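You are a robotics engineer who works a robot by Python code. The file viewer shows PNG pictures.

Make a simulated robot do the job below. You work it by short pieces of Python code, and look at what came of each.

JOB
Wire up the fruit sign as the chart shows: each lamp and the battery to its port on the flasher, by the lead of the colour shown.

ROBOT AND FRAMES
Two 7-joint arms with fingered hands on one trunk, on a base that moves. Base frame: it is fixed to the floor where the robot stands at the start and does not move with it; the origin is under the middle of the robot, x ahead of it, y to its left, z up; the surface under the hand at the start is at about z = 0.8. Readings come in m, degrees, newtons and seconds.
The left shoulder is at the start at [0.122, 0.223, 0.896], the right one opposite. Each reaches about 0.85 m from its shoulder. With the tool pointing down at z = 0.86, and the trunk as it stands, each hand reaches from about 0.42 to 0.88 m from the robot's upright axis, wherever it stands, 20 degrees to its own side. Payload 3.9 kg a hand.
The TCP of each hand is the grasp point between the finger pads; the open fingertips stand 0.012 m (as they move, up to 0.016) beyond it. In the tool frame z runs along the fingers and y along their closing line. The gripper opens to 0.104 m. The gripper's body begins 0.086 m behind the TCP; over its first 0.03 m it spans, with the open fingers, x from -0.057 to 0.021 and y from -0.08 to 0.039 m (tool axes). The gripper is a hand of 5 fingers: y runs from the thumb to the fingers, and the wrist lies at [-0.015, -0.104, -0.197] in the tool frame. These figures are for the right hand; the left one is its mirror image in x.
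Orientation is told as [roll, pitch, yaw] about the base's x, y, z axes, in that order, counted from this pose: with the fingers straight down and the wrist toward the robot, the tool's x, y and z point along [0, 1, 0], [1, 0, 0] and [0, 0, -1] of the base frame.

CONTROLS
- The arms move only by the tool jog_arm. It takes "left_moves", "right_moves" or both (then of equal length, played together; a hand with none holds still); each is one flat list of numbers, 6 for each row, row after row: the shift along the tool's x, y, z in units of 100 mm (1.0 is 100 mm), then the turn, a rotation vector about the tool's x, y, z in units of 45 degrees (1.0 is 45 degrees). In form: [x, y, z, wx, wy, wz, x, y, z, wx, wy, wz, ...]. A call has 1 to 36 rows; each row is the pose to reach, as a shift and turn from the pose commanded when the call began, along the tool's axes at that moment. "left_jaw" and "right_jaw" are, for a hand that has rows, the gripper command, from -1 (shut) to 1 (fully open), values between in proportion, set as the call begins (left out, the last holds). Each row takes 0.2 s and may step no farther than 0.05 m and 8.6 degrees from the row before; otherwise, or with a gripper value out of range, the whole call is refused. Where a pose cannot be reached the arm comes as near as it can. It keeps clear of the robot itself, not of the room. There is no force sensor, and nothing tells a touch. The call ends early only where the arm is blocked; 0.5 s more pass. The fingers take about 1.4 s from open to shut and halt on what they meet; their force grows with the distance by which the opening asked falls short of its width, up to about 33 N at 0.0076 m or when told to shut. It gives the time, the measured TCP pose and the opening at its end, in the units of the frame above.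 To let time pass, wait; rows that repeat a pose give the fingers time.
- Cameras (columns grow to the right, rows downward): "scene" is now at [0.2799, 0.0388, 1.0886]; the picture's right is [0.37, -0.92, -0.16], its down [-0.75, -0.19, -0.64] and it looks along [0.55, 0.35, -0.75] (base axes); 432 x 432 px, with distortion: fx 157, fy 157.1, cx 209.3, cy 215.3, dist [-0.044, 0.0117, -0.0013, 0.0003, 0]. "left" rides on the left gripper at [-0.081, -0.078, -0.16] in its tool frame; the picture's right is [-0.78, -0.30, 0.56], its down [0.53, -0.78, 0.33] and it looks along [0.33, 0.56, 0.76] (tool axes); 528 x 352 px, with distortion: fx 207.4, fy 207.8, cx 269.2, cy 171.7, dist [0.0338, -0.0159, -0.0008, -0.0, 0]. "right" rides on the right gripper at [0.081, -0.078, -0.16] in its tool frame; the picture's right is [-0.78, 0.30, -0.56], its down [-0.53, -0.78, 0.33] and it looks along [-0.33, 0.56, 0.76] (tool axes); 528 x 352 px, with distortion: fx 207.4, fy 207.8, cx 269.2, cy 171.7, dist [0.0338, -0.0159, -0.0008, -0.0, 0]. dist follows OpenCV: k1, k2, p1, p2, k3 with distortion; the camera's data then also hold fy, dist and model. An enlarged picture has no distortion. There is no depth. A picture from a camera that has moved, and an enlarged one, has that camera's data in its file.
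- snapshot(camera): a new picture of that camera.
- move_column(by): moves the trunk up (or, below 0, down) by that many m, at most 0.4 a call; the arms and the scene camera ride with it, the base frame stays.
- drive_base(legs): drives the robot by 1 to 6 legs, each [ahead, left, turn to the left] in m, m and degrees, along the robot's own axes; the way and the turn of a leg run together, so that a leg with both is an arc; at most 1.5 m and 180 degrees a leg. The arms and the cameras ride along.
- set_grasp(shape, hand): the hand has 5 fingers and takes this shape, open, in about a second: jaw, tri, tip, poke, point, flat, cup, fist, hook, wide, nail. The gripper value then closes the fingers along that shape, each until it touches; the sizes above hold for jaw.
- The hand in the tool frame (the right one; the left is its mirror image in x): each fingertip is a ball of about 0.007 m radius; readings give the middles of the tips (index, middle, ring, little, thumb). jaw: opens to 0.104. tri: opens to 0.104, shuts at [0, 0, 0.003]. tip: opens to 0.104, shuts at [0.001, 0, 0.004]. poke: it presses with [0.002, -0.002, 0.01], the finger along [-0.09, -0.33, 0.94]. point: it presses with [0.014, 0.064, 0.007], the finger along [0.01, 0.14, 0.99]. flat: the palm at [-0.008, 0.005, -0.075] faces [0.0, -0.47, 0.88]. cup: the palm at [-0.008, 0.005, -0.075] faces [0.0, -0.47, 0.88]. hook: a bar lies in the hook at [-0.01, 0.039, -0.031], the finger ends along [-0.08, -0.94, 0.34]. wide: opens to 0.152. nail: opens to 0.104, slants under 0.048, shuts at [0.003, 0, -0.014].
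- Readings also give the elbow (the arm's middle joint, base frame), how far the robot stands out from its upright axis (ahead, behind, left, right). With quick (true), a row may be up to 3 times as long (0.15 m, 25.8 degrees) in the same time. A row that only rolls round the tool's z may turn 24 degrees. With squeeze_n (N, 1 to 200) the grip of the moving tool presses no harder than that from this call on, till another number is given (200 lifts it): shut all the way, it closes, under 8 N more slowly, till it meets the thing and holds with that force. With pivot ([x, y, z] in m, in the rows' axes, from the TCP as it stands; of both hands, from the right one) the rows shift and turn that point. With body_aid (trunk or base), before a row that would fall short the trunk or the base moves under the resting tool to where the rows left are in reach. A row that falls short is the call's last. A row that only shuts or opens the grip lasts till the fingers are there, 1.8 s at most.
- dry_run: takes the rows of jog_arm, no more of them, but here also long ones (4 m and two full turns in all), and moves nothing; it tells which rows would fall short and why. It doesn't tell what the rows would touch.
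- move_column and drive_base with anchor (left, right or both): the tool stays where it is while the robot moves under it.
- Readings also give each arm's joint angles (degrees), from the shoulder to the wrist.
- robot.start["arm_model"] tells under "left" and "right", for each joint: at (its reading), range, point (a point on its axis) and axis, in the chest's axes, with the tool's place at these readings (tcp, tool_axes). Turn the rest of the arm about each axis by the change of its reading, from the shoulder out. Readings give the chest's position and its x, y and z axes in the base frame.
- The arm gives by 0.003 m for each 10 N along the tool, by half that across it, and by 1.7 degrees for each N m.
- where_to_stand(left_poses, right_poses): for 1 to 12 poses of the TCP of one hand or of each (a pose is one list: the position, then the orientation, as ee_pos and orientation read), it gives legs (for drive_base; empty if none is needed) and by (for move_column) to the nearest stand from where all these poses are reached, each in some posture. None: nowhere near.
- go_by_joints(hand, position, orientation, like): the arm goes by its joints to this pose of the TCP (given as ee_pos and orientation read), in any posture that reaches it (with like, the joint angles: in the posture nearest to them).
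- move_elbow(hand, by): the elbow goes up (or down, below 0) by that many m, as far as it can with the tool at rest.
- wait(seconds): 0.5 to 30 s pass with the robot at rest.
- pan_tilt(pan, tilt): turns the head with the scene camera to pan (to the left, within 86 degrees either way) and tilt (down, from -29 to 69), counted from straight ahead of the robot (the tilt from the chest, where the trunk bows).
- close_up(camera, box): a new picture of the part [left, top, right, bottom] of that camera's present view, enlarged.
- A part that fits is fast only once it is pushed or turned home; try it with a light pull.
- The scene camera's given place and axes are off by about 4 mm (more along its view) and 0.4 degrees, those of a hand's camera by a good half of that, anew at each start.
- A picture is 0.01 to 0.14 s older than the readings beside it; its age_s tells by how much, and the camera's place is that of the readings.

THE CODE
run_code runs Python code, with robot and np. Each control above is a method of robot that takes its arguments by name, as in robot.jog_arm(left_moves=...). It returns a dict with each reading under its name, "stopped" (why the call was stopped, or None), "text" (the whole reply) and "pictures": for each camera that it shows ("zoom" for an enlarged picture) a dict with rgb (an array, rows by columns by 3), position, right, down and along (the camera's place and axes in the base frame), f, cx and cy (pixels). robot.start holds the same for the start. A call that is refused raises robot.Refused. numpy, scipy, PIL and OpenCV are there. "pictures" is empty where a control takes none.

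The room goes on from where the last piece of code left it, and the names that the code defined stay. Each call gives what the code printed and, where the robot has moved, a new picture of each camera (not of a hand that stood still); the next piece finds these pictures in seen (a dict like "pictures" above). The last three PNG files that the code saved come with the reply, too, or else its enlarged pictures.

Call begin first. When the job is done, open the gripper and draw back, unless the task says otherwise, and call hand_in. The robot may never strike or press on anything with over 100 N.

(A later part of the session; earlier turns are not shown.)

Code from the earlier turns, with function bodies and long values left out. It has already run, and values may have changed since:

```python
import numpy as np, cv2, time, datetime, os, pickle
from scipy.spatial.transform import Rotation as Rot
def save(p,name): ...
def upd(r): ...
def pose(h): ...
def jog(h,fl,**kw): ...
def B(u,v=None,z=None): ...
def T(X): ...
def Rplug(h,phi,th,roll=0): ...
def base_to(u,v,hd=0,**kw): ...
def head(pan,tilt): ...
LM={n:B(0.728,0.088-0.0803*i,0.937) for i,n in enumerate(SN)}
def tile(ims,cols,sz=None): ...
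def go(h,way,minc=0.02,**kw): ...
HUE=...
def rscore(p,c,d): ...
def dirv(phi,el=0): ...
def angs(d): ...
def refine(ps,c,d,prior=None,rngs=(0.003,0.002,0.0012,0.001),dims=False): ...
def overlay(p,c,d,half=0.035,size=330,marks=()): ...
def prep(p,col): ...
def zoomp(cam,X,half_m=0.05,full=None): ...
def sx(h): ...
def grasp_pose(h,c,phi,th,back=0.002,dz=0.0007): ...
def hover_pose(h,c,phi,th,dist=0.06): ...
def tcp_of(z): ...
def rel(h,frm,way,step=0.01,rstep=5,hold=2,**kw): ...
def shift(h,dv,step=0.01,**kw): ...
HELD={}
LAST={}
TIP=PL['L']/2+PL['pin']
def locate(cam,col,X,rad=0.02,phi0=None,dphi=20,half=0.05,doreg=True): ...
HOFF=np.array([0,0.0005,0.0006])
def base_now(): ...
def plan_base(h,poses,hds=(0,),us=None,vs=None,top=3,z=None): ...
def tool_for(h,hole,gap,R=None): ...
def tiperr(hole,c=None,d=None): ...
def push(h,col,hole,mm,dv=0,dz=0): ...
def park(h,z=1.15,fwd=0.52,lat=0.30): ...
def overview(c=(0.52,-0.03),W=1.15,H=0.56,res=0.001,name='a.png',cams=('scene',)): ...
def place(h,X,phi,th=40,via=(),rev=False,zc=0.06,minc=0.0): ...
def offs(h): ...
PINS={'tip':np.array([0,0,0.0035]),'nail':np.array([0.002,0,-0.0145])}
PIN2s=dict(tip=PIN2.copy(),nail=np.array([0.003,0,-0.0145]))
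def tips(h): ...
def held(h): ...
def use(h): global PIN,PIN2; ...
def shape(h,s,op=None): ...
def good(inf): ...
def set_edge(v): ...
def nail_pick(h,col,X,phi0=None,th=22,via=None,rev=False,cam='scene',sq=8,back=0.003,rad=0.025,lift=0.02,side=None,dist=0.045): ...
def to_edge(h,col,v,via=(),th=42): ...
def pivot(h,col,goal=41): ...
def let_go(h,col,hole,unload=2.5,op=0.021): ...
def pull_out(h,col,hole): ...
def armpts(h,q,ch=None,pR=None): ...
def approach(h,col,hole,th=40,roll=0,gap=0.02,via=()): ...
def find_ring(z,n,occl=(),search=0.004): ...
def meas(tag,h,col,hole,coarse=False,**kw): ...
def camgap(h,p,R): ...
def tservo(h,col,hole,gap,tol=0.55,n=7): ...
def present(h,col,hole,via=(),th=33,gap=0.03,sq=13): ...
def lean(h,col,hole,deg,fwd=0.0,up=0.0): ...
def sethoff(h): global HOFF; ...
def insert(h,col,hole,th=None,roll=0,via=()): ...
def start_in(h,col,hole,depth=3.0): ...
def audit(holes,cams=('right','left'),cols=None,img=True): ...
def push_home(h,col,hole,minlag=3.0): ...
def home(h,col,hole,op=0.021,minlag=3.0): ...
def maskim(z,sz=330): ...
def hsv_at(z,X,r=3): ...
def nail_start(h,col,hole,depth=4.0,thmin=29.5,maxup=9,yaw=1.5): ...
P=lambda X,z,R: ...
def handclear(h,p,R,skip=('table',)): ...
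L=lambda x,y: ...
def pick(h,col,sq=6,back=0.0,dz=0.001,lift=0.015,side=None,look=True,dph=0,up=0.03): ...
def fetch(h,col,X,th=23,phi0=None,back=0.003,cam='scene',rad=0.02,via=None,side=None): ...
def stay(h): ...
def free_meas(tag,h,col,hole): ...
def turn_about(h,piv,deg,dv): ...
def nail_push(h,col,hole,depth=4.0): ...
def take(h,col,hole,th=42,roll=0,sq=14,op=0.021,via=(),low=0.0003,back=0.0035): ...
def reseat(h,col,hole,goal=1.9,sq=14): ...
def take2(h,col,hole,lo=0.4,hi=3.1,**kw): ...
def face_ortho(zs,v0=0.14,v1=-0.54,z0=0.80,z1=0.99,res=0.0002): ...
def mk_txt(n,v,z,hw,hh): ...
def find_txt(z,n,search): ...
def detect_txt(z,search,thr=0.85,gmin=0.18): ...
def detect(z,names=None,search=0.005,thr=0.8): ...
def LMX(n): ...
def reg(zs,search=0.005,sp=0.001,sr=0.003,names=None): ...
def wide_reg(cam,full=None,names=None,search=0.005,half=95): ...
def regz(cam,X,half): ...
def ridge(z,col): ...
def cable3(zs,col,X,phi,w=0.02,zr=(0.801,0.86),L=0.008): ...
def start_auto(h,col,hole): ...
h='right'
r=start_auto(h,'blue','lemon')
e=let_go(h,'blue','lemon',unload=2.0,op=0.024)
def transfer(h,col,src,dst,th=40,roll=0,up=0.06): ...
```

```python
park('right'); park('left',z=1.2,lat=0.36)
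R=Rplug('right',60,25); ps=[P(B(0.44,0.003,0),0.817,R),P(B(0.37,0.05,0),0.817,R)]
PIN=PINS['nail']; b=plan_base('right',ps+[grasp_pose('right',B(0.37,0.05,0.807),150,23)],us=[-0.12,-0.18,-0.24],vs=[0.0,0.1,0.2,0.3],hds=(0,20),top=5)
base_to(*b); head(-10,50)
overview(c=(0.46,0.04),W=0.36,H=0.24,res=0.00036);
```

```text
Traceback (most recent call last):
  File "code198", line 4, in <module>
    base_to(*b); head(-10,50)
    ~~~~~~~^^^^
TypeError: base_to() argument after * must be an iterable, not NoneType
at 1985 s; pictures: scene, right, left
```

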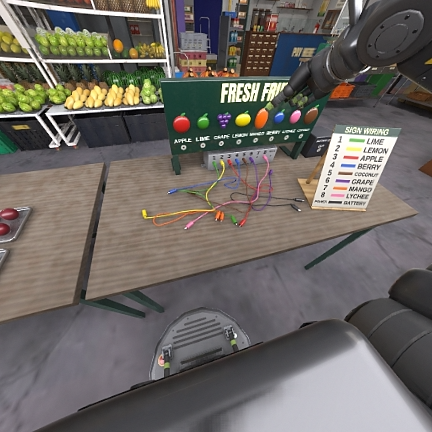

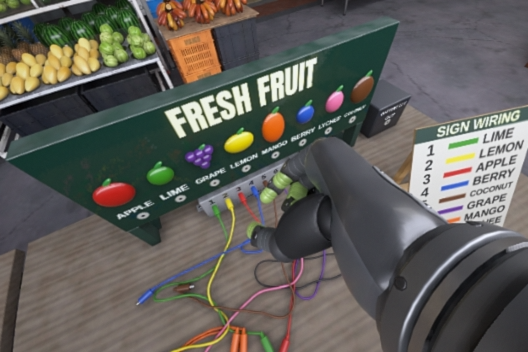

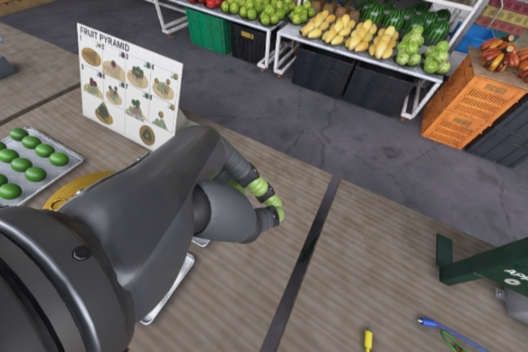

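```python
print('drag'); plan_base('right',ps,us=[-0.12,-0.18,-0.24],vs=[0.0,0.1,0.2,0.3],hds=(0,20),top=3)
for ph in (120,135,150,165):
    print(ph); plan_base('right',[grasp_pose('right',B(0.37,0.05,0.807),ph-30,23),grasp_pose('right',B(0.37,0.05,0.807),ph,23)],us=[-0.06,-0.12,-0.18,-0.24],vs=[-0.3,-0.2,-0.1,0.0,0.1,0.2],hds=(0,20,40),top=2)
```

```text
drag
  base (np.float64(2.32), (-0.12, 0.1, 0.0), 22, (0.148, 'fore', 'table'), array([ 100.,   36., -108.,  109., -140.,   68.,  -52.]))
  base (np.float64(2.31), (-0.18, 0.1, 0.0), 24, (0.148, 'fore', 'table'), array([  99.,   32., -107.,   95., -136.,   61.,  -59.]))
  base (np.float64(2.3), (-0.18, 0.3, 0.0), 24, (0.148, 'fore', 'table'), array([  96.,   58., -102.,   95., -129.,   46.,  -85.]))
120
  base (np.float64(2.32), (-0.12, 0.1, 0.0), 22, (0.124, 'fore', 'table'), array([  92.,   40., -104.,  116., -142.,   54.,  -76.]))
  base (np.float64(2.31), (-0.18, 0.1, 0.0), 22, (0.124, 'fore', 'table'), array([  94.,   36., -104.,  103., -135.,   47.,  -84.]))
135
  base (np.float64(2.29), (-0.06, 0.0, 0.0), 22, (0.124, 'fore', 'table'), array([  93.,   27., -106.,  117., -142.,   53.,  -77.]))
  base (np.float64(2.25), (-0.06, -0.1, 0.0), 25, (0.124, 'fore', 'table'), array([  97.,    8., -108.,  104., -139.,   54.,  -69.]))
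150
  base (np.float64(2.16), (-0.06, -0.1, 20.0), 22, (0.072, 'upper', 'chart'), array([  92.,   36., -104.,  118., -142.,   52.,  -80.]))
  base (np.float64(2.11), (-0.06, -0.2, 20.0), 27, (0.076, 'upper', 'chart'), array([  96.,   17., -107.,  102., -137.,   50.,  -75.]))
165
  base (np.float64(0.86), (-0.06, -0.1, 40.0), 10, (0.037, 'upper', 'chart'), array([  87.,   66., -101.,  129., -139.,   44.,  -95.]))
  base (np.float64(0.79), (-0.06, -0.2, 20.0), 1, (0.053, 'upper', 'chart'), array([  97.,   19., -109.,   98., -124.,   36.,  -98.]))
at 1985 s; pictures: none, as the robot has not moved
```

```python
base_to(-0.11,0.03,0); head(0,50)
overview(c=(0.46,0.04),W=0.36,H=0.24,res=0.00036);
```

```text
at 1988 s; pictures: scene, right, left, a.png
```

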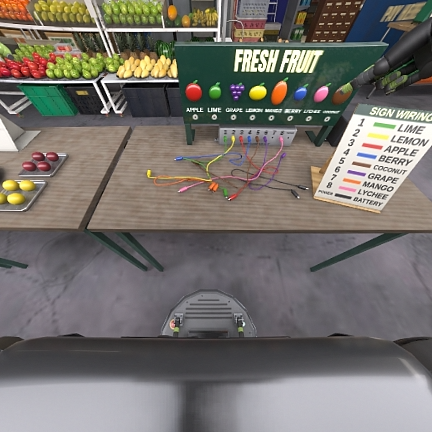

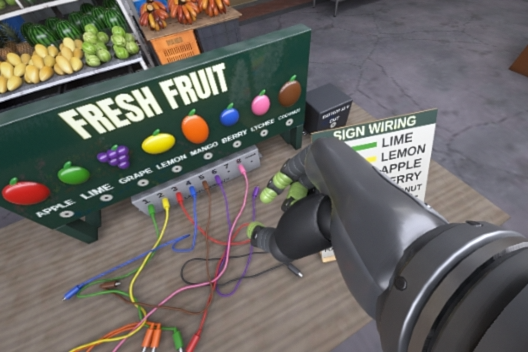

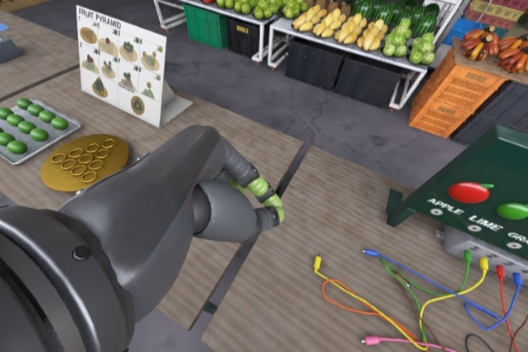

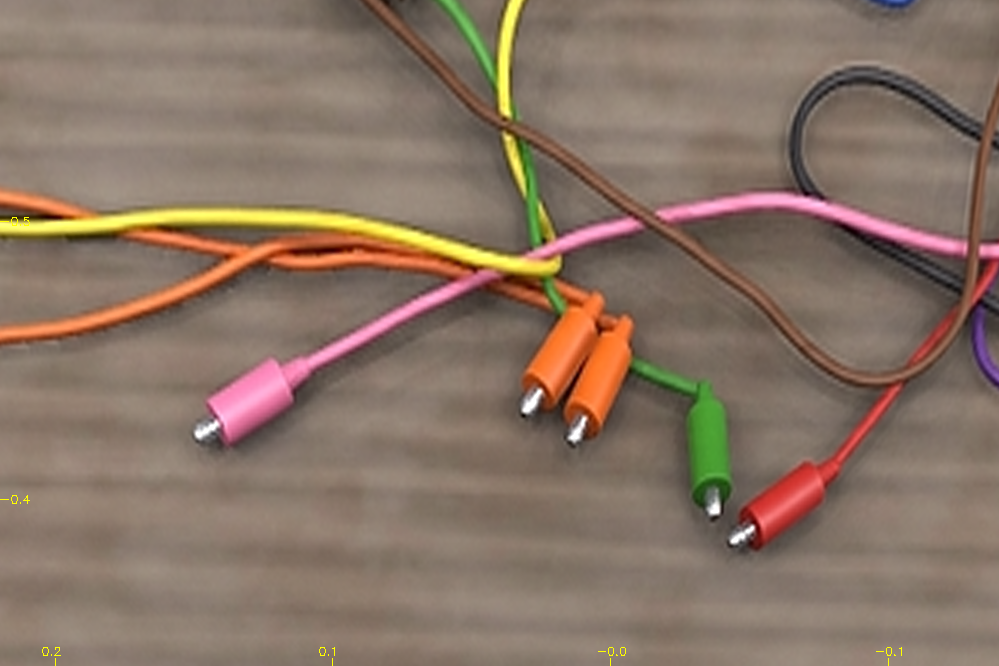

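```python
h='right'; shape(h,'tip'); jog(h,[0]*6*6,jaw=-1,squeeze_n=5); R=Rplug(h,60,25); X=B(0.448,0.018,0.808)
go(h,[P(X+B(0,-0.03,0),0.98,R),P(X+B(-0.01,-0.015,0),0.875,R)],minc=0.01); upd(robot.wait(seconds=0.5))
zs=[prep(zoomp(cam,X,0.05),'orange') for cam in ('right','scene')]
c,d,inf=refine(zs[:1],X,dirv(150,-8),lambda c,d:[(c[2]-0.809)/0.0005,(d[2]+0.14)/0.05]); print(T(c),angs(d),inf)
save(tile([overlay(z,c,d,0.04,400) for z in zs],2),'a.png')
```

```text
[0.4462 0.0182 0.8092] (np.float64(144.5363824654048), np.float64(-9.561366323326078)) {'n': [29], 'med': 0.065}
at 1996 s; pictures: scene, right, a.png
```

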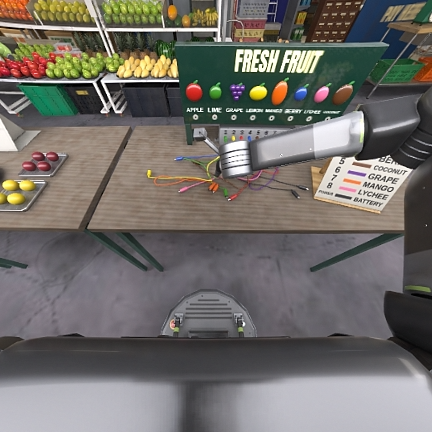

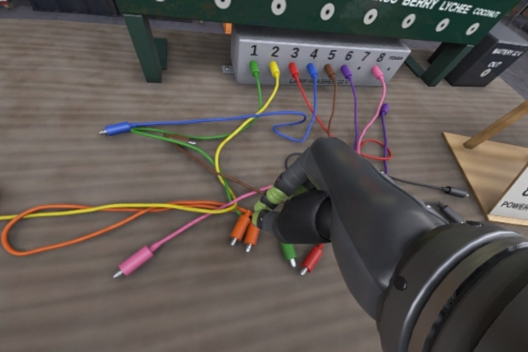

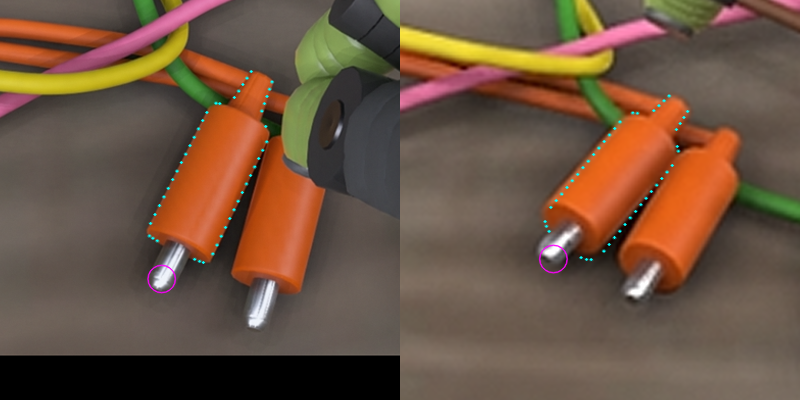

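```python
ph=angs(d)[0]; R=Rplug(h,ph-90,25); A=c+d*0.003; cur=tcp_of(zs[0])
rel(h,cur,[P(A,0.85,R),P(A,0.832,R)],step=0.008); z=prep(zoomp(h,c,0.04),'orange'); c2,d2,inf=refine([z],c,d,lambda c_,d_:[(c_[2]-0.809)/0.0005,(d_[2]+0.14)/0.05]); print(T(c2),inf)
if inf['n'][0]>=12 and np.linalg.norm(c2-c)<0.004: A=c2+d*0.003
rel(h,tcp_of(z),[P(A,0.826,R),P(A,0.8185,R)],step=0.003); z1=zoomp(h,c,0.04)
R2=Rplug(h,ph-110,25); rel(h,P(A,0.8185,R),[P(A+dirv(ph)*0.025,0.8168,R),P(A+dirv(ph-3)*0.085,0.8168,R2)],step=0.005); z2=zoomp(h,A+dirv(ph)*0.08,0.04)
shift(h,[0,0,0.02],0.005); shift(h,B(0,-0.02,0.04),0.015); z3=zoomp(h,A+dirv(ph)*0.05,0.09); save(tile([z1['rgb'],z2['rgb'],z3['rgb']],3,(396,265)),'a.png')
```

```text
[0.4471 0.0188 0.809 ] {'n': [7], 'med': 0.007}
at 2010 s; pictures: scene, right, a.png
```

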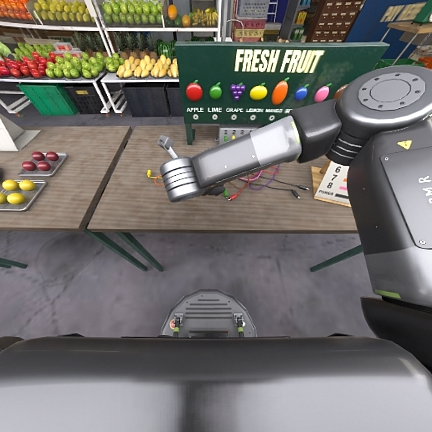

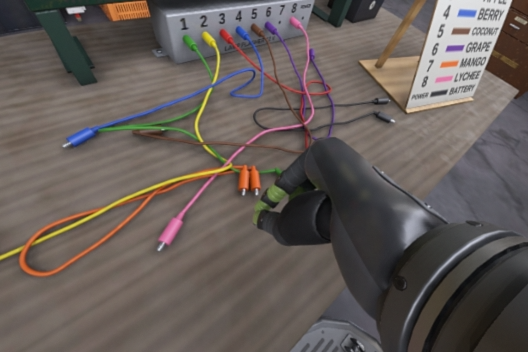

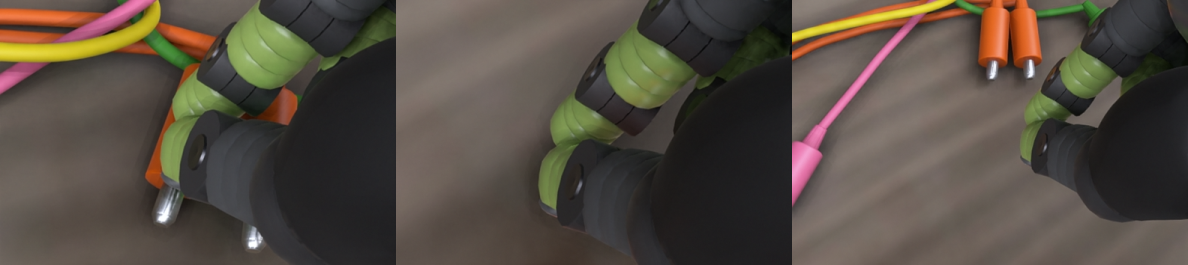

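```python
z=prep(zoomp(h,c,0.05),'orange'); pr=lambda c_,d_:[(c_[2]-0.809)/0.0005,(d_[2]+0.14)/0.05]
c1,d1,inf=refine([z],c,d,pr); c2,d2,inf2=refine([z],c+dirv(ph+90)*0.016+d*0.002,dirv(152,-8),pr); print(T(c1),angs(d1),inf,T(c2),angs(d2),inf2)
ph=angs(d1)[0]; t1=c1+d1*0.0205; t2=c2+d2*0.0205; M=(t1+t2)/2+dirv(ph)*0.002; print(T(t1),T(t2),np.linalg.norm(t1-t2))
J=c1-d1*0.0245; R=Rplug(h,ph-90,18); Pt=lambda X,zz,R:(np.array([X[0],X[1],zz])-R@np.array([0.002,0.006,0.0035]),R)
rel(h,tcp_of(z),[Pt(M+dirv(ph)*0.012,0.84,R),Pt(M+dirv(ph)*0.012,0.8095,R),Pt(M,0.8085,R)],step=0.005); z1=zoomp(h,c1,0.05)
way=[]
for a in (-15,-30,-45,-58):
    Rz=Rot.from_euler('z',a,degrees=True).as_matrix(); way.append(Pt(J+Rz@(M-J)*(1-0.0012*abs(a)),0.8085,Rplug(h,ph-90+a*0.5,18)))
rel(h,Pt(M,0.8085,R),way,step=0.004); z2=zoomp(h,c1,0.05); shift(h,[0,0,0.03],0.006); shift(h,B(0,-0.03,0.03),0.015); z3=zoomp(h,c1,0.07); save(tile([z1['rgb'],z2['rgb'],z3['rgb']],3,(396,265)),'a.png')
```

```text
[0.4434 0.019  0.809 ] (np.float64(143.5505610629263), np.float64(-8.434252741038975)) {'n': [22], 'med': 0.042} [0.4348 0.007  0.8089] (np.float64(146.32220271731063), np.float64(2.894523037306155)) {'n': [24], 'med': 0.073}
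[0.4271 0.0311 0.806 ] [0.4177 0.0183 0.81  ] 0.016280703919567818
at 2026 s; pictures: scene, right, a.png
```

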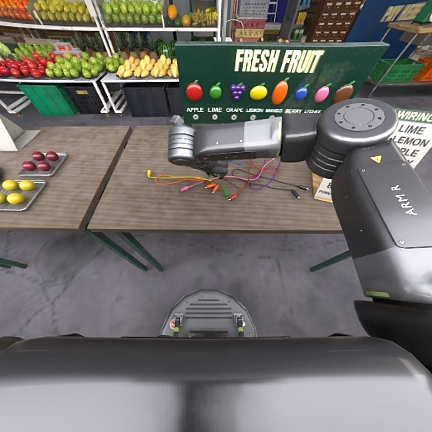

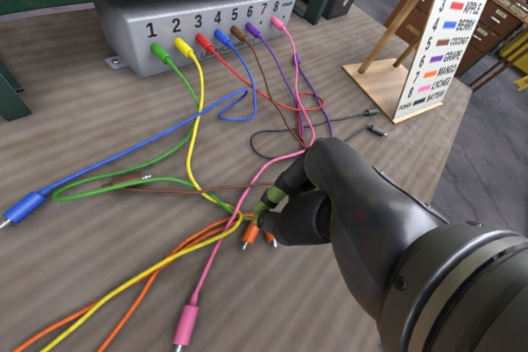

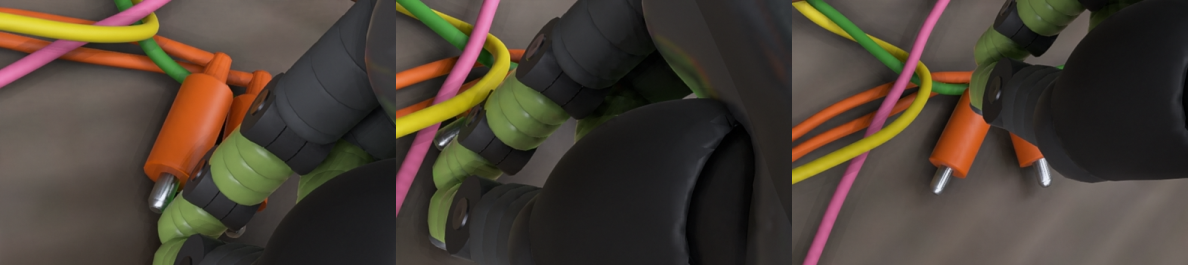

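```python
go(h,[(B(0.42,-0.16,1.0),Rplug(h,40,30))]); overview(c=(0.45,0.03),W=0.30,H=0.2,res=0.0003);
```

```text
at 2030 s; pictures: scene, right, a.png
```

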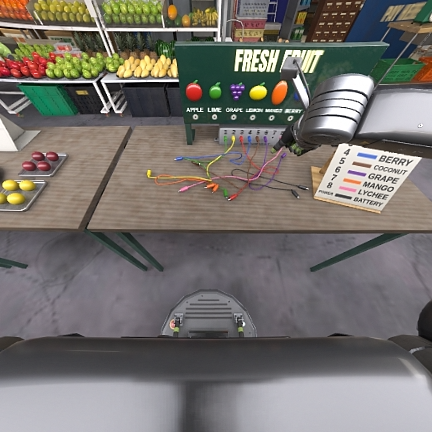

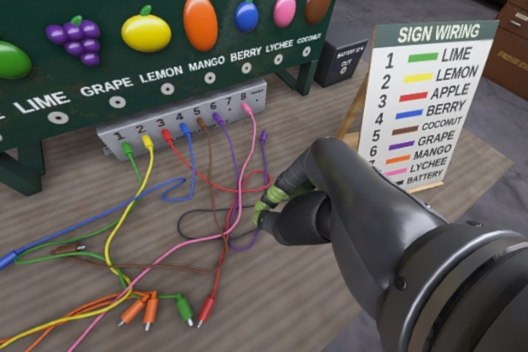

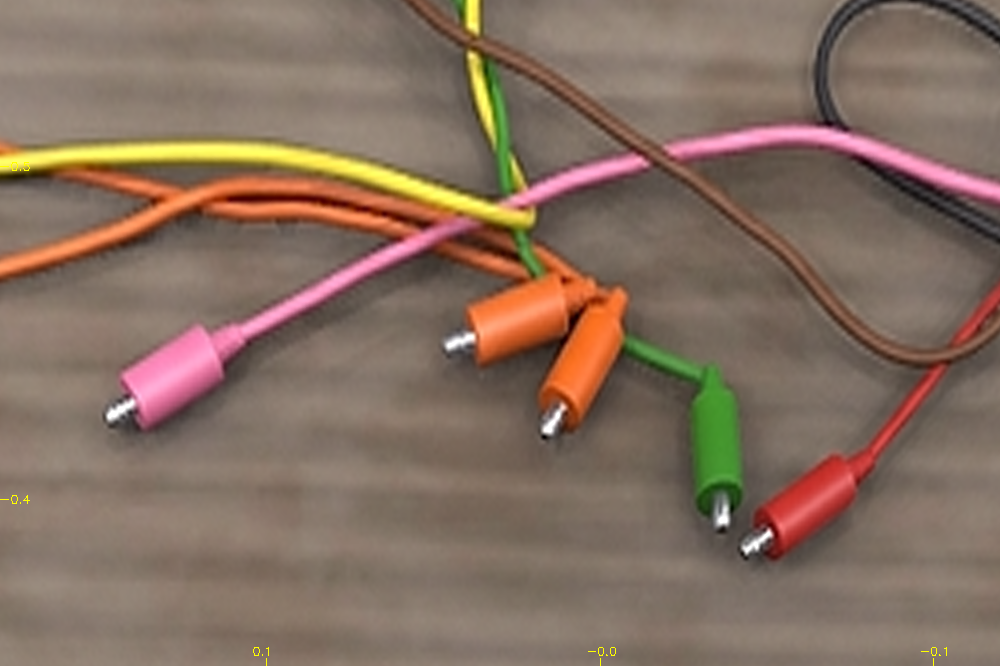

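```python
X=B(0.452,0.026,0.808); R=Rplug(h,113,25); jog(h,[0]*6*5,jaw=0.017/0.052-1); use(h)
go(h,[(X+B(0,-0.04,0.15),Rplug(h,90,25)),hover_pose(h,X,113,25,0.05)],minc=0.008); upd(robot.wait(seconds=0.5))
z=prep(zoomp(h,X,0.045),'orange'); pr=lambda c_,d_:[(c_[2]-0.8085)/0.0005,(d_[2]+0.12)/0.04]
best=max(((rscore(z,X+B(a,b,0),dirv(p_,-7)),a,b,p_) for a in np.arange(-0.006,0.007,0.002) for b in np.arange(-0.006,0.007,0.002) for p_ in (100,107,114,121))); 
c1,d1,inf=refine([z],X+B(best[1],best[2],0),dirv(best[3],-7),pr); print(T(c1),angs(d1),inf); save(overlay(z,c1,d1,0.045,400),'a.png'); LAST.update(z=z)
```

```text
[0.4494 0.0234 0.8105] (np.float64(107.36159781682815), np.float64(-5.958418582972117)) {'n': [34], 'med': 0.03}
at 2038 s; pictures: scene, right, a.png
```

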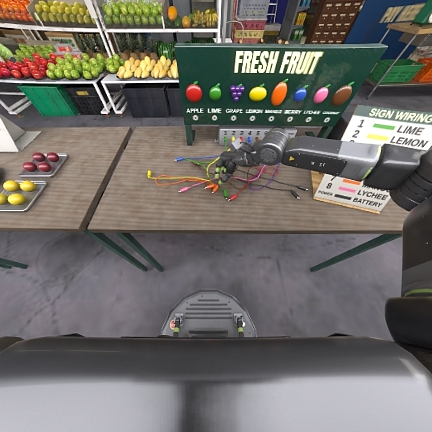

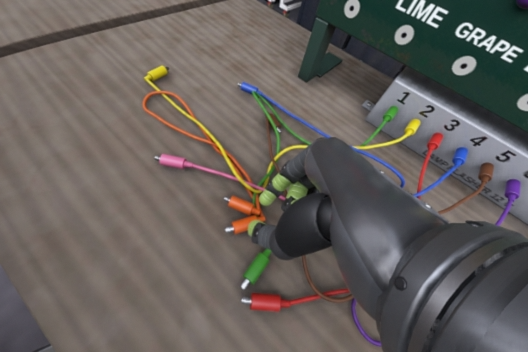

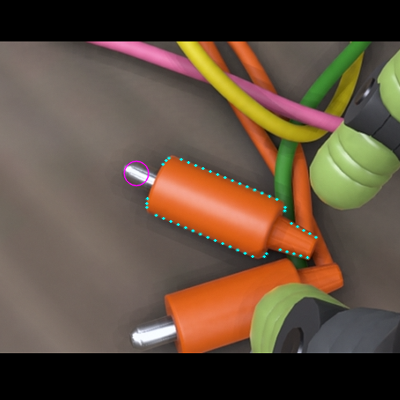

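```python
ph=angs(d1)[0]; A=c1+d1*0.006; R=Rplug(h,ph,25); Pp=lambda X,zz,R:(np.array([X[0],X[1],zz])-R@PIN2s['tip'],R)
rel(h,tcp_of(z),[Pp(A,0.84,R),Pp(A,0.826,R)],step=0.008); z=prep(zoomp(h,c1,0.04),'orange'); c2,d2,inf=refine([z],c1,d1,lambda c_,d_:[(c_[2]-c1[2])/0.0003,(d_[2]-d1[2])/0.02]); print(T(c2),inf)
if inf['n'][0]>=14 and np.linalg.norm(c2-c1)<0.004: A=c2+d1*0.006
rel(h,tcp_of(z),[Pp(A,0.818,R),Pp(A,0.8088,R)],step=0.003); z1=zoomp(h,c1,0.04)
jog(h,[0]*6*7,jaw=-1,squeeze_n=8); print(held(h),tips(h))
if held(h):
    E=B(0.378,0.062,0); rel(h,Pp(A,0.8088,R),[Pp(A+dirv(ph)*0.008,0.812,R),Pp(A+dirv(135)*0.03,0.812,R),Pp(E,0.811,R),Pp(E,0.8085,R)],step=0.005); print(held(h)); z2=zoomp(h,E+[0,0,0.807],0.05)
    jog(h,[0]*6*5,jaw=0.024/0.052-1); shift(h,[0,0,0.025],0.006); shift(h,B(0,-0.03,0.04),0.015); z3=zoomp(h,E+[0,0,0.807],0.09); save(tile([z1['rgb'],z2['rgb'],z3['rgb']],3,(396,265)),'a.png')
```

```text
[0.4477 0.0246 0.8105] {'n': [17], 'med': 0.011}
True [  0.8  11.1   3.9   0.2 -11.2   3.2]
True
at 2054 s; pictures: scene, right, a.png
```

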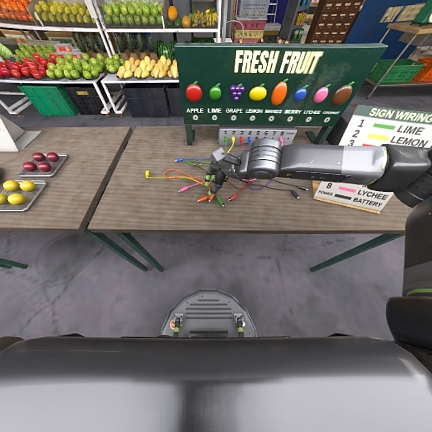

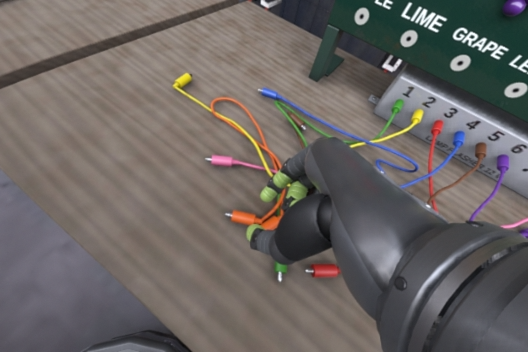

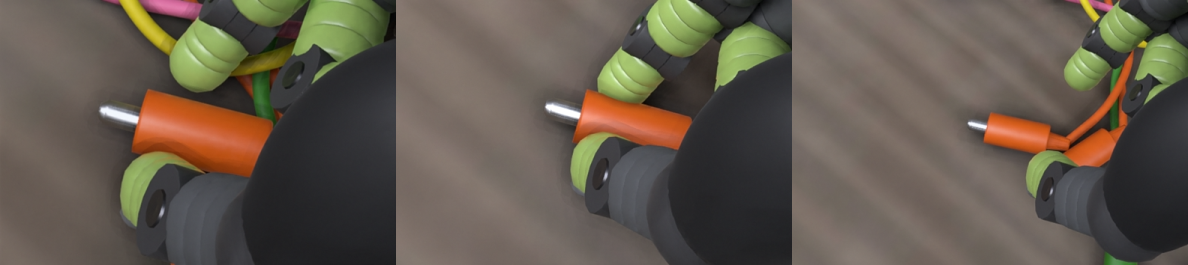

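```python
go(h,[(B(0.42,-0.16,1.0),Rplug(h,40,30))]); overview(c=(0.44,0.05),W=0.44,H=0.28,res=0.00044);
```

```text
at 2057 s; pictures: scene, right, a.png
```

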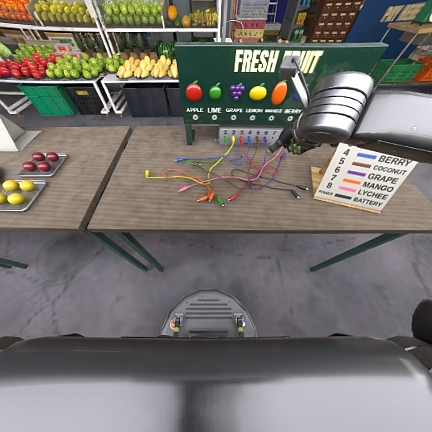

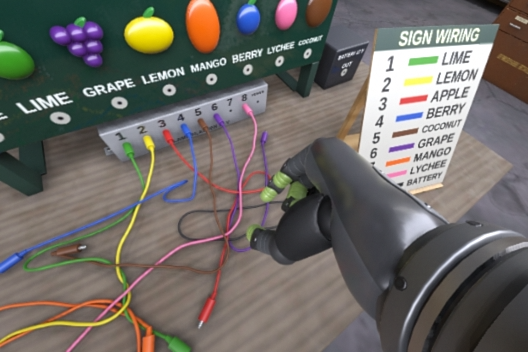

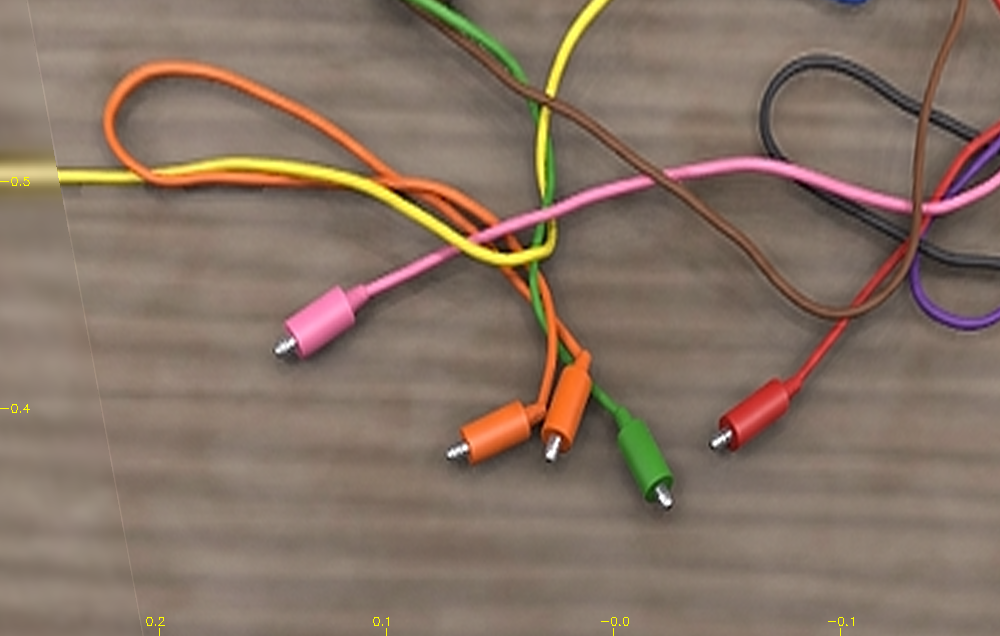

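```python
assert fetch(h,'orange',B(0.388,0.053,0.807),phi0=117,rad=0.012,via=[(B(0.39,0.0,0.95),Rplug(h,110,23))])
go(h,[(B(0.385,0.045,0.86),Rplug(h,115,23)),(B(0.39,-0.06,0.885),Rplug(h,70,25)),(B(0.42,-0.16,0.91),Rplug(h,30,28)),(B(0.52,-0.17,0.96),Rplug(h,10,31))],step=0.015,rstep=4,minc=0.01); print(held(h))
base_to(-0.02,0.17,0,anchor='right'); print(held(h)); head(-15,45)
```

```text
locate scene orange [0.3884 0.052 ] 116.2 {'n': [44], 'med': 0.034, 'sc': [0.68], 'blob': 0, 'reg': 0}
locate right orange [0.3868 0.0509] 116.2 {'n': [46], 'med': 0.151, 'sc': [0.73], 'blob': 0, 'reg': 0}
locate right orange [0.3863 0.0512] 115.0 {'n': [39], 'med': 0.135, 'sc': [0.6], 'blob': 1, 'reg': 0}
picked 0.0068 [  3.8   9.5 -11.9   2.8 -13.  -15. ]
held True [  3.8   9.5 -11.9   2.8 -13.  -15. ]
True
True
at 2086 s; pictures: scene, right, left, a.png
```

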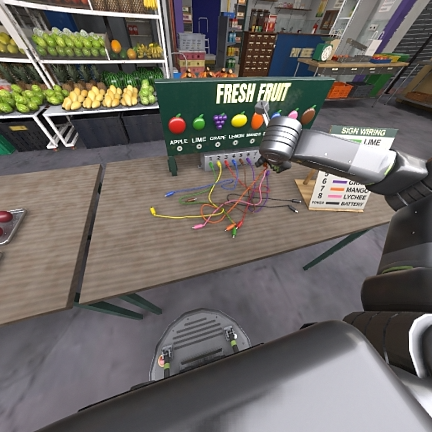

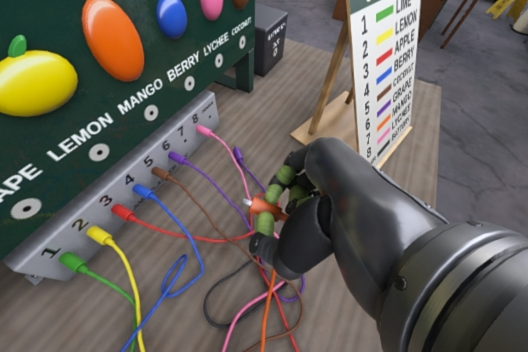

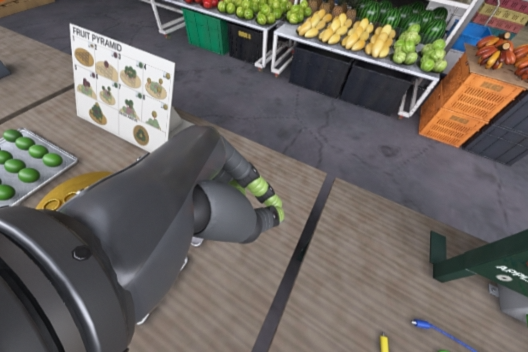

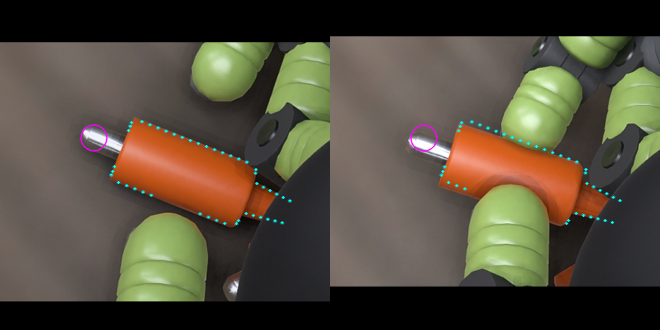

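```python
present(h,'orange','lemon',via=[(B(0.645,-0.27,0.95),Rplug(h,0,33)),(B(0.64,-0.2,0.96),Rplug(h,0,33))])
r=start_auto(h,'orange','lemon'); print(r)
```

```text
first tip [-29.6  -2.   -1.7] ang -1.2 11.9 hold (-3.4, 2.3, 21.3) n [21, 16] med 0.07 reg [17, 24] op 6.4
second tip [-29.6  -2.   -1.6] ang -1.2 12.0 hold (-3.4, 2.3, 21.2) n [25, 16] med 0.08 reg [17, 24] op 6.4
lean 27.5 camera gap at start 0.0356
near tip [-7.2  1.8  0. ] ang 0.5 5.6 hold (-3.0, 2.4, 21.9) n [17, 10] med 0.06 reg [6, 19] op 6.4
servo tip [-1.1  0.7  1.5] ang 1.6 8.2 hold (-3.8, 2.4, 19.2) n [20, 9] med 0.06 reg [5, 19] op 6.4
servo tip [-1.5 -0.7  0.4] ang 1.5 8.4 hold (-3.7, 2.4, 19.1) n [23, 9] med 0.08 reg [6, 19] op 6.4
servo tip [-1.9  0.1  0.1] ang 0.6 6.5 hold (-3.8, 2.4, 21.0) n [20, 9] med 0.04 reg [6, 20] op 6.4
push 1.7 tip [-0.5 -0.1  0.1] ang 0.7 8.3 hold (-3.9, 2.2, 19.2) n [19, 9] med 0.08 reg [6, 20] op 6.4
push 1.7 tip [0.3 0.6 0.8] ang 0.0 9.5 hold (-3.2, 1.8, 18.1) n [17, 9] med 0.07 reg [3, 20] op 6.9
push 1.7 tip [ 1.3 -0.4 -0.9] ang 7.2 5.5 hold (-2.0, 2.4, 22.0) n [18, 8] med 0.07 reg [1, 19] op 6.1
push 1.7 tip [ 1.3 -0.5 -1.1] ang 4.7 4.8 hold (-2.6, 1.3, 22.7) n [16, 6] med 0.07 reg [1, 19] op 6.0
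push 1.7 tip [ 0.7  0.6 -0.4] ang 4.7 3.5 hold (-1.5, -0.9, 24.0) n [15, 4] med 0.08 reg [0, 19] op 6.0
Traceback (most recent call last):
  File "code209", line 2, in <module>
    r=start_auto(h,'orange','lemon'); print(r)
  File "code194", line 6, in start_auto
    return nail_start(h,col,hole,thmin=thmin,maxup=13.5,yaw=yaw)
  File "code138", line 10, in nail_start
    e=push(h,col,hole,1.7,cv,cz); tot+=1.7
RuntimeError: poor fit
at 2104 s; pictures: scene, right, left, a.png
```

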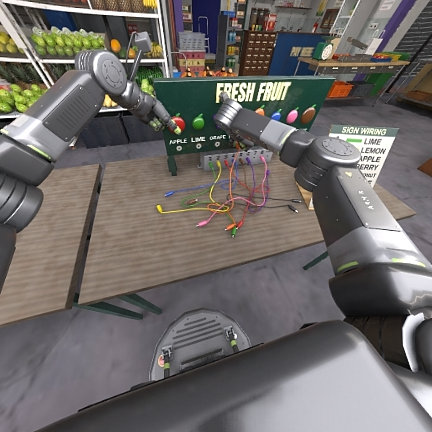

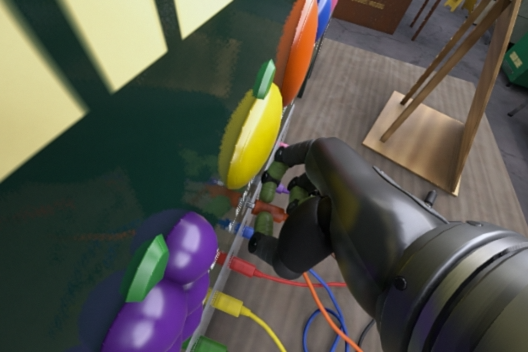

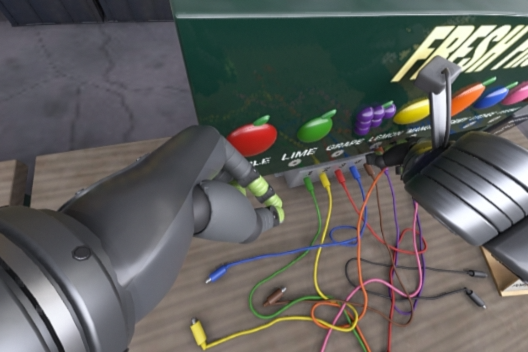

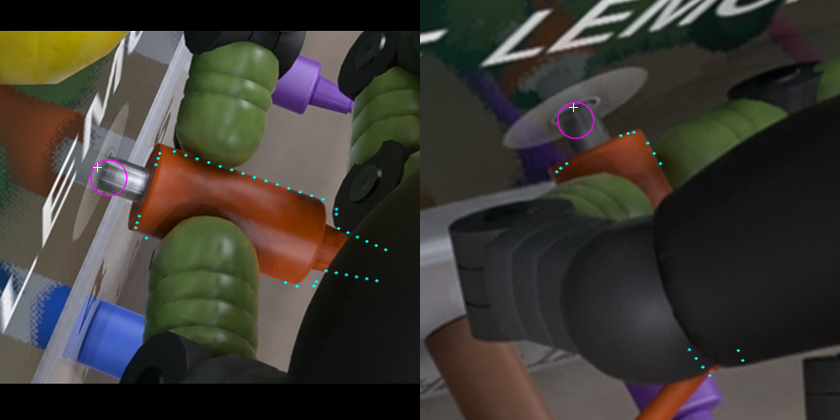

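```python
shift(h,B(-0.007,0,0),0.002); HUE['orange']=(19,13,0.5,0.12,2); ct,dt=HELD[h]; HELD[h]=(ct-dt*0.004,dt); print(held(h),tips(h))
for k in range(2):
    try: meas('back',h,'orange','lemon',coarse=True)
    except RuntimeError as e: print(e)
print(camgap(h,*LAST['cur']))
```

```text
True [  3.8   9.9 -12.9   4.  -14.8 -14.5]
back tip [-6.9  3.4  4.5] ang 6.3 27.8 hold (-5.1, -4.2, -0.3) n [25, 6] med 0.08 reg [1, 19] op 5.3
back tip [-7.7  3.7  6.2] ang 7.1 30.0 hold (-3.7, -3.8, -2.5) n [26, 5] med 0.08 reg [3, 20] op 5.3
poor fit
0.028534892314216468
at 2106 s; pictures: scene, right, a.png
```

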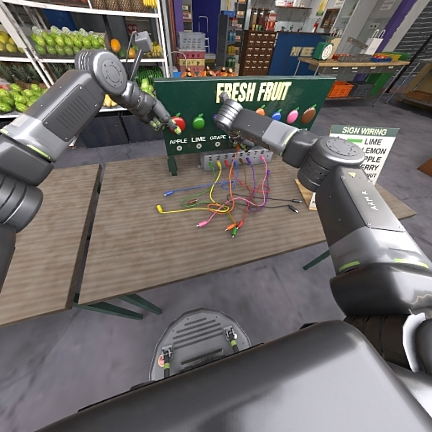

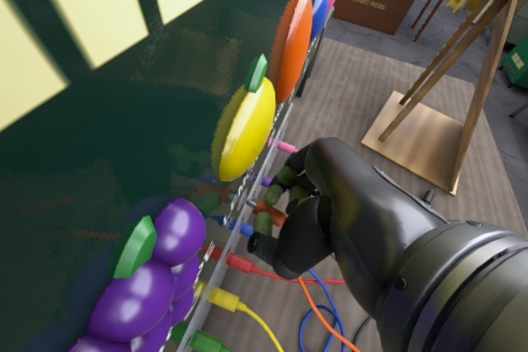

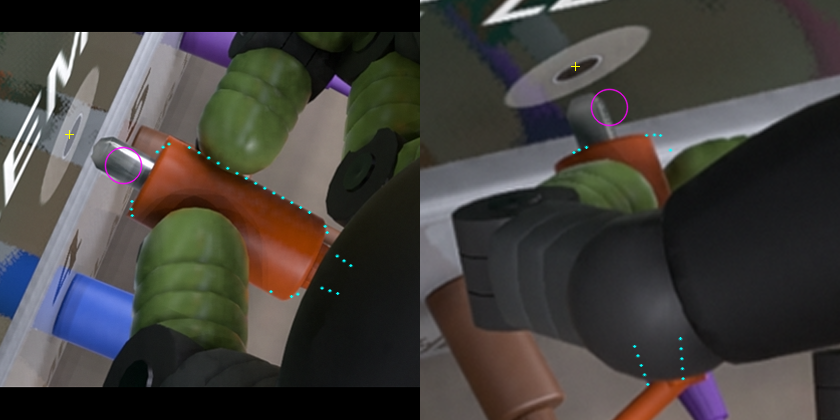

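```python
LAST['col']='orange'; use(h); p,R=pose(h)
c,d=place(h,B(0.55,-0.335,0.807),0,th=25,via=[(p+B(-0.06,0,0),R),(B(0.58,-0.30,0.90),Rplug(h,0,25))])
save(zoomp(h,c,0.09),'b.png')
```

```text
locate right orange [ 0.5458 -0.3293] -11.2 {'n': [45], 'med': 0.105, 'sc': [0.69], 'blob': 1, 'reg': 4}
at 2118 s; pictures: scene, right, a.png, b.png
```

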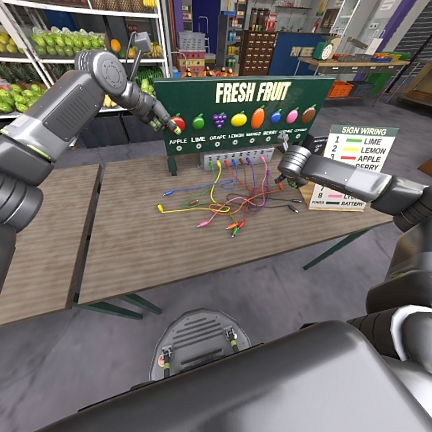

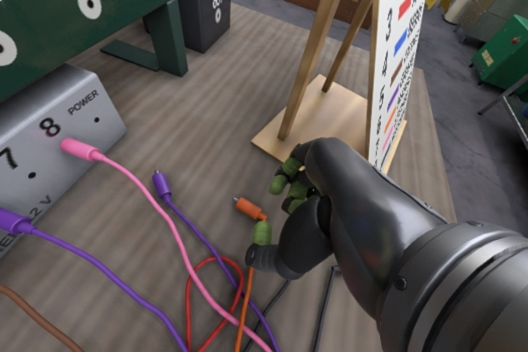

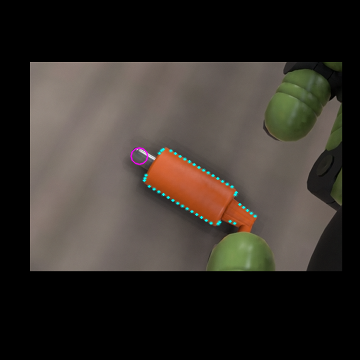

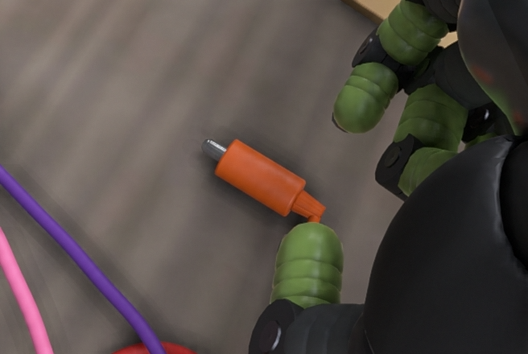

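```python
def nail_push(h,col,hole,depth=4.0):
    e=tiperr(hole); tot=0; a0=offs(h)[1]; free=hole in('apple','batt')
    for i in range(14):
        yw,pit=angs(LAST['d']); lat=np.hypot(e[1],e[2])
        if e[0]<0.9: st,cv,cz=(0.0 if lat>0.75 else 1.4),-0.6*e[1],-0.6*e[2]
        else: st,cv,cz=1.7,np.radians(yw)*5,np.radians(pit)*6
        e=push(h,col,hole,st,cv,cz); tot+=st
        if e[0]>depth or offs(h)[0]<-7.0 or offs(h)[1]<-2.0 or (e[0]<1.3 and (tot>5.5 or a0-offs(h)[1]>1.5)) or (not free and camgap(h,*LAST['cur'])<0.0205): break
    print('camera gap',round(camgap(h,*LAST['cur']),4)); return e[0]>3.4
def nail_start(h,col,hole,depth=4.0,thmin=29.5,maxup=9,yaw=1.5):
    use(h); s=sx(h)[0]; ct,dt=HELD[h]; ra=offs(h)[2]; th=max(thmin,ra+2); assert th-ra<maxup,'plug leans too little'
    R=Rplug(h,0,th); yw=angs(R@dt)[0]; R=Rplug(h,float(np.clip(-yw+s*yaw,-8,8)),th)
    p=LM[hole]+B(HOFF)-dirv(0)*0.007-R@(ct+dt*TIP); cg=camgap(h,p,R); print('lean',th,'camera gap at start',round(cg,4)); assert hole in('apple','batt') or cg>0.031
    rel(h,LAST['cur'],[(p,R)],step=0.008,rstep=3); meas('near',h,col,hole)
    assert tservo(h,col,hole,0.0014,tol=0.6),'servo'
    return nail_push(h,col,hole,depth)
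LAST.update(c=c,d=d,z=zoomp(h,c,0.05),th=24,rev=False); 
c,d,z,inf=locate(h,'orange',c,0.01,angs(d)[0],10); LAST.update(c=c,d=d,z=z)
assert pick(h,'orange',sq=8,dz=0.0003,back=0.0045,lift=0.02); jog(h,[0]*18,jaw=-1,squeeze_n=12)
present(h,'orange','lemon',via=[(B(0.58,-0.29,0.92),Rplug(h,-5,28))])
r=start_auto(h,'orange','lemon'); print(r)
```

```text
locate right orange [ 0.5458 -0.3293] -11.2 {'n': [45], 'med': 0.091, 'sc': [0.69], 'blob': 1, 'reg': 4}
locate right orange [ 0.5459 -0.3285] -10.9 {'n': [44], 'med': 0.115, 'sc': [0.72], 'blob': 1, 'reg': 0}
picked 0.0095 [  3.3  10.3 -13.1   3.4 -14.  -14.6]
first tip [-29.8  -0.1  -0.1] ang 2.3 9.0 hold (-1.2, 4.0, 23.7) n [36, 20] med 0.09 reg [15, 24] op 8.0
second tip [-29.9  -0.    0.1] ang 2.5 9.4 hold (-1.2, 4.0, 23.3) n [36, 20] med 0.08 reg [15, 24] op 8.0
lean 28.5 camera gap at start 0.0355
near tip [-7.3 -0.6 -0.6] ang 0.8 7.1 hold (-2.2, 3.9, 21.7) n [38, 16] med 0.10 reg [8, 19] op 8.0
servo tip [-1.9  0.1  1. ] ang 0.3 5.3 hold (-1.2, 3.9, 23.5) n [38, 15] med 0.09 reg [8, 20] op 8.0
servo tip [-1.2  0.1  0.1] ang 0.1 5.1 hold (-1.5, 4.0, 23.6) n [38, 15] med 0.07 reg [6, 20] op 8.0
push 1.4 tip [-0.1 -0.1  0.4] ang 0.5 5.7 hold (-1.1, 3.7, 23.2) n [38, 15] med 0.09 reg [6, 20] op 8.0
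push 1.4 tip [ 0.  -0.   0.3] ang -0.3 6.2 hold (-1.1, 3.5, 22.6) n [38, 15] med 0.09 reg [6, 20] op 8.0
push 1.4 tip [ 1.5 -0.1  0.2] ang 0.1 5.4 hold (-0.8, 3.2, 23.5) n [36, 14] med 0.10 reg [3, 20] op 8.4
push 1.7 tip [1.8 0.2 0.4] ang 1.7 4.3 hold (-1.0, 2.9, 24.5) n [35, 15] med 0.08 reg [3, 20] op 8.2
push 1.7 tip [2.8 0.2 0.6] ang 2.0 5.0 hold (-1.4, 2.6, 23.7) n [34, 13] med 0.09 reg [1, 20] op 8.2
push 1.7 tip [3.5 1.  1.4] ang 4.0 3.9 hold (0.3, 2.0, 24.8) n [33, 13] med 0.09 reg [2, 20] op 8.2
push 1.7 tip [4.3 1.8 2.5] ang 5.9 6.7 hold (-0.9, 1.2, 21.9) n [31, 11] med 0.09 reg [1, 20] op 8.3
camera gap 0.0219
True
at 2138 s; pictures: scene, right, a.png
```

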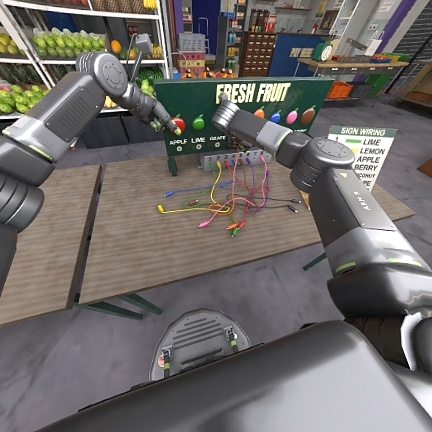

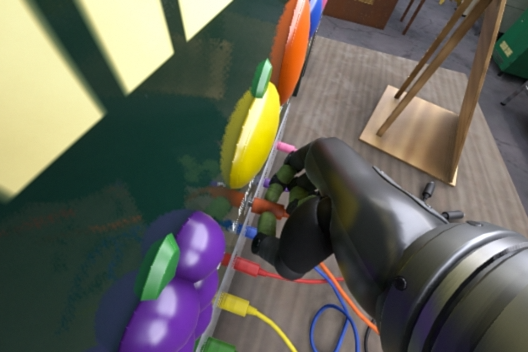

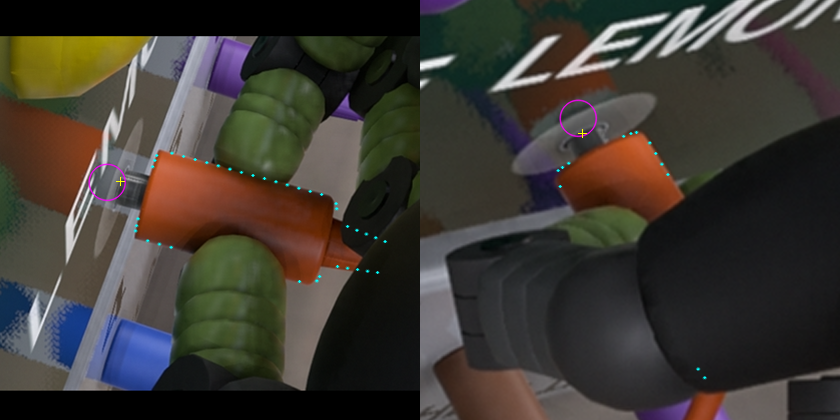

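```python
e=let_go(h,'orange','lemon',unload=2.0,op=0.024); print(e); assert e[0]>2.5
print(take2(h,'orange','lemon'))
print(transfer(h,'orange','lemon','p7'))
```

```text
seat lemon orange tip [4.5 0.2 0.4] ang 1.2 3.1 {'n': [49, 21], 'med': 0.1, 'sc': [0.78, 0.3]}
[4.4598 0.1746 0.3655]
seat lemon orange tip [4.6 0.1 0. ] ang 1.5 2.8 {'n': [41, 49], 'med': 0.11, 'sc': [0.62, 0.76]}
regrasp err [1.4981 1.0267 0.268 ] 10
regrasp err [ 0.3555 -0.4347 -0.2748]
held tip [4.3 0.4 0.6] ang 3.7 3.1 hold (1.6, 2.6, 38.9) n [30, 13] med 0.07 reg [13, 24] op 8.7
(1.6, 2.6, 38.9)
out tip [-18.7   0.5   2.1] ang 2.3 1.3 hold (2.0, 2.5, 40.8) n [30, 15] med 0.07 reg [19, 18] op 8.7
first tip [-12.1   4.1   5.5] ang 13.3 14.4 hold (1.4, 4.1, 25.7) n [24, 11] med 0.08 reg [14, 24] op 8.0
second tip [-11.4  -2.2   1.6] ang -3.9 3.6 hold (2.6, 3.7, 37.0) n [29, 11] med 0.07 reg [14, 25] op 8.0
servo tip [-6.6 -1.2  1.1] ang -3.0 1.2 hold (3.1, 3.8, 36.2) n [29, 11] med 0.06 reg [14, 24] op 8.7
servo tip [-7.6  0.   0.6] ang 0.5 0.6 hold (3.1, 3.8, 35.7) n [29, 12] med 0.06 reg [14, 24] op 8.8
servo tip [-2.7  3.7 -1.4] ang 7.2 -1.3 hold (2.7, 2.5, 37.5) n [30, 13] med 0.08 reg [14, 23] op 8.7
servo tip [-1.2  0.9 -0.7] ang 8.3 -2.2 hold (2.5, 2.3, 38.5) n [29, 13] med 0.07 reg [13, 22] op 8.3
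servo tip [-1.2  0.6 -0.6] ang 8.4 -1.9 hold (2.4, 2.3, 38.2) n [29, 13] med 0.07 reg [14, 23] op 8.3
servo tip [-0.9 -0.5  0.4] ang 7.7 -2.4 hold (2.4, 2.6, 38.7) n [29, 14] med 0.09 reg [11, 22] op 8.3
servo tip [-0.6  0.3  0.6] ang 7.0 -3.3 hold (3.0, 2.8, 39.6) n [29, 14] med 0.07 reg [11, 22] op 8.0
servo tip [-1.3 -0.9  1.2] ang 6.1 -2.1 hold (3.0, 3.0, 38.4) n [29, 13] med 0.06 reg [12, 23] op 8.0
servo tip [-0.8  0.4  0.5] ang 5.8 -2.5 hold (3.3, 3.0, 38.8) n [29, 14] med 0.06 reg [11, 22] op 7.9
Traceback (most recent call last):
  File "code213", line 3, in <module>
    print(transfer(h,'orange','lemon','p7'))
          ~~~~~~~~^^^^^^^^^^^^^^^^^^^^^^^^^
  File "code196", line 4, in transfer
    return insert(h,col,dst,th=th,roll=roll)
  File "code108", line 4, in insert
    assert start_in(h,col,hole),'start'
           ~~~~~~~~^^^^^^^^^^^^
  File "code108", line 7, in start_in
    assert servo(h,col,hole,0.007,tol=1.5,n=3,atol=2.8) and tservo(h,col,hole,0.0013), 'servo'
           ^^^^^^^^^^^^^^^^^^^^^^^^^^^^^^^^^^^^^^^^^^^^^^^^^^^^^^^^^^^^^^^^^^^^^^^^^^
AssertionError: servo
at 2175 s; pictures: scene, right, left, a.png
```

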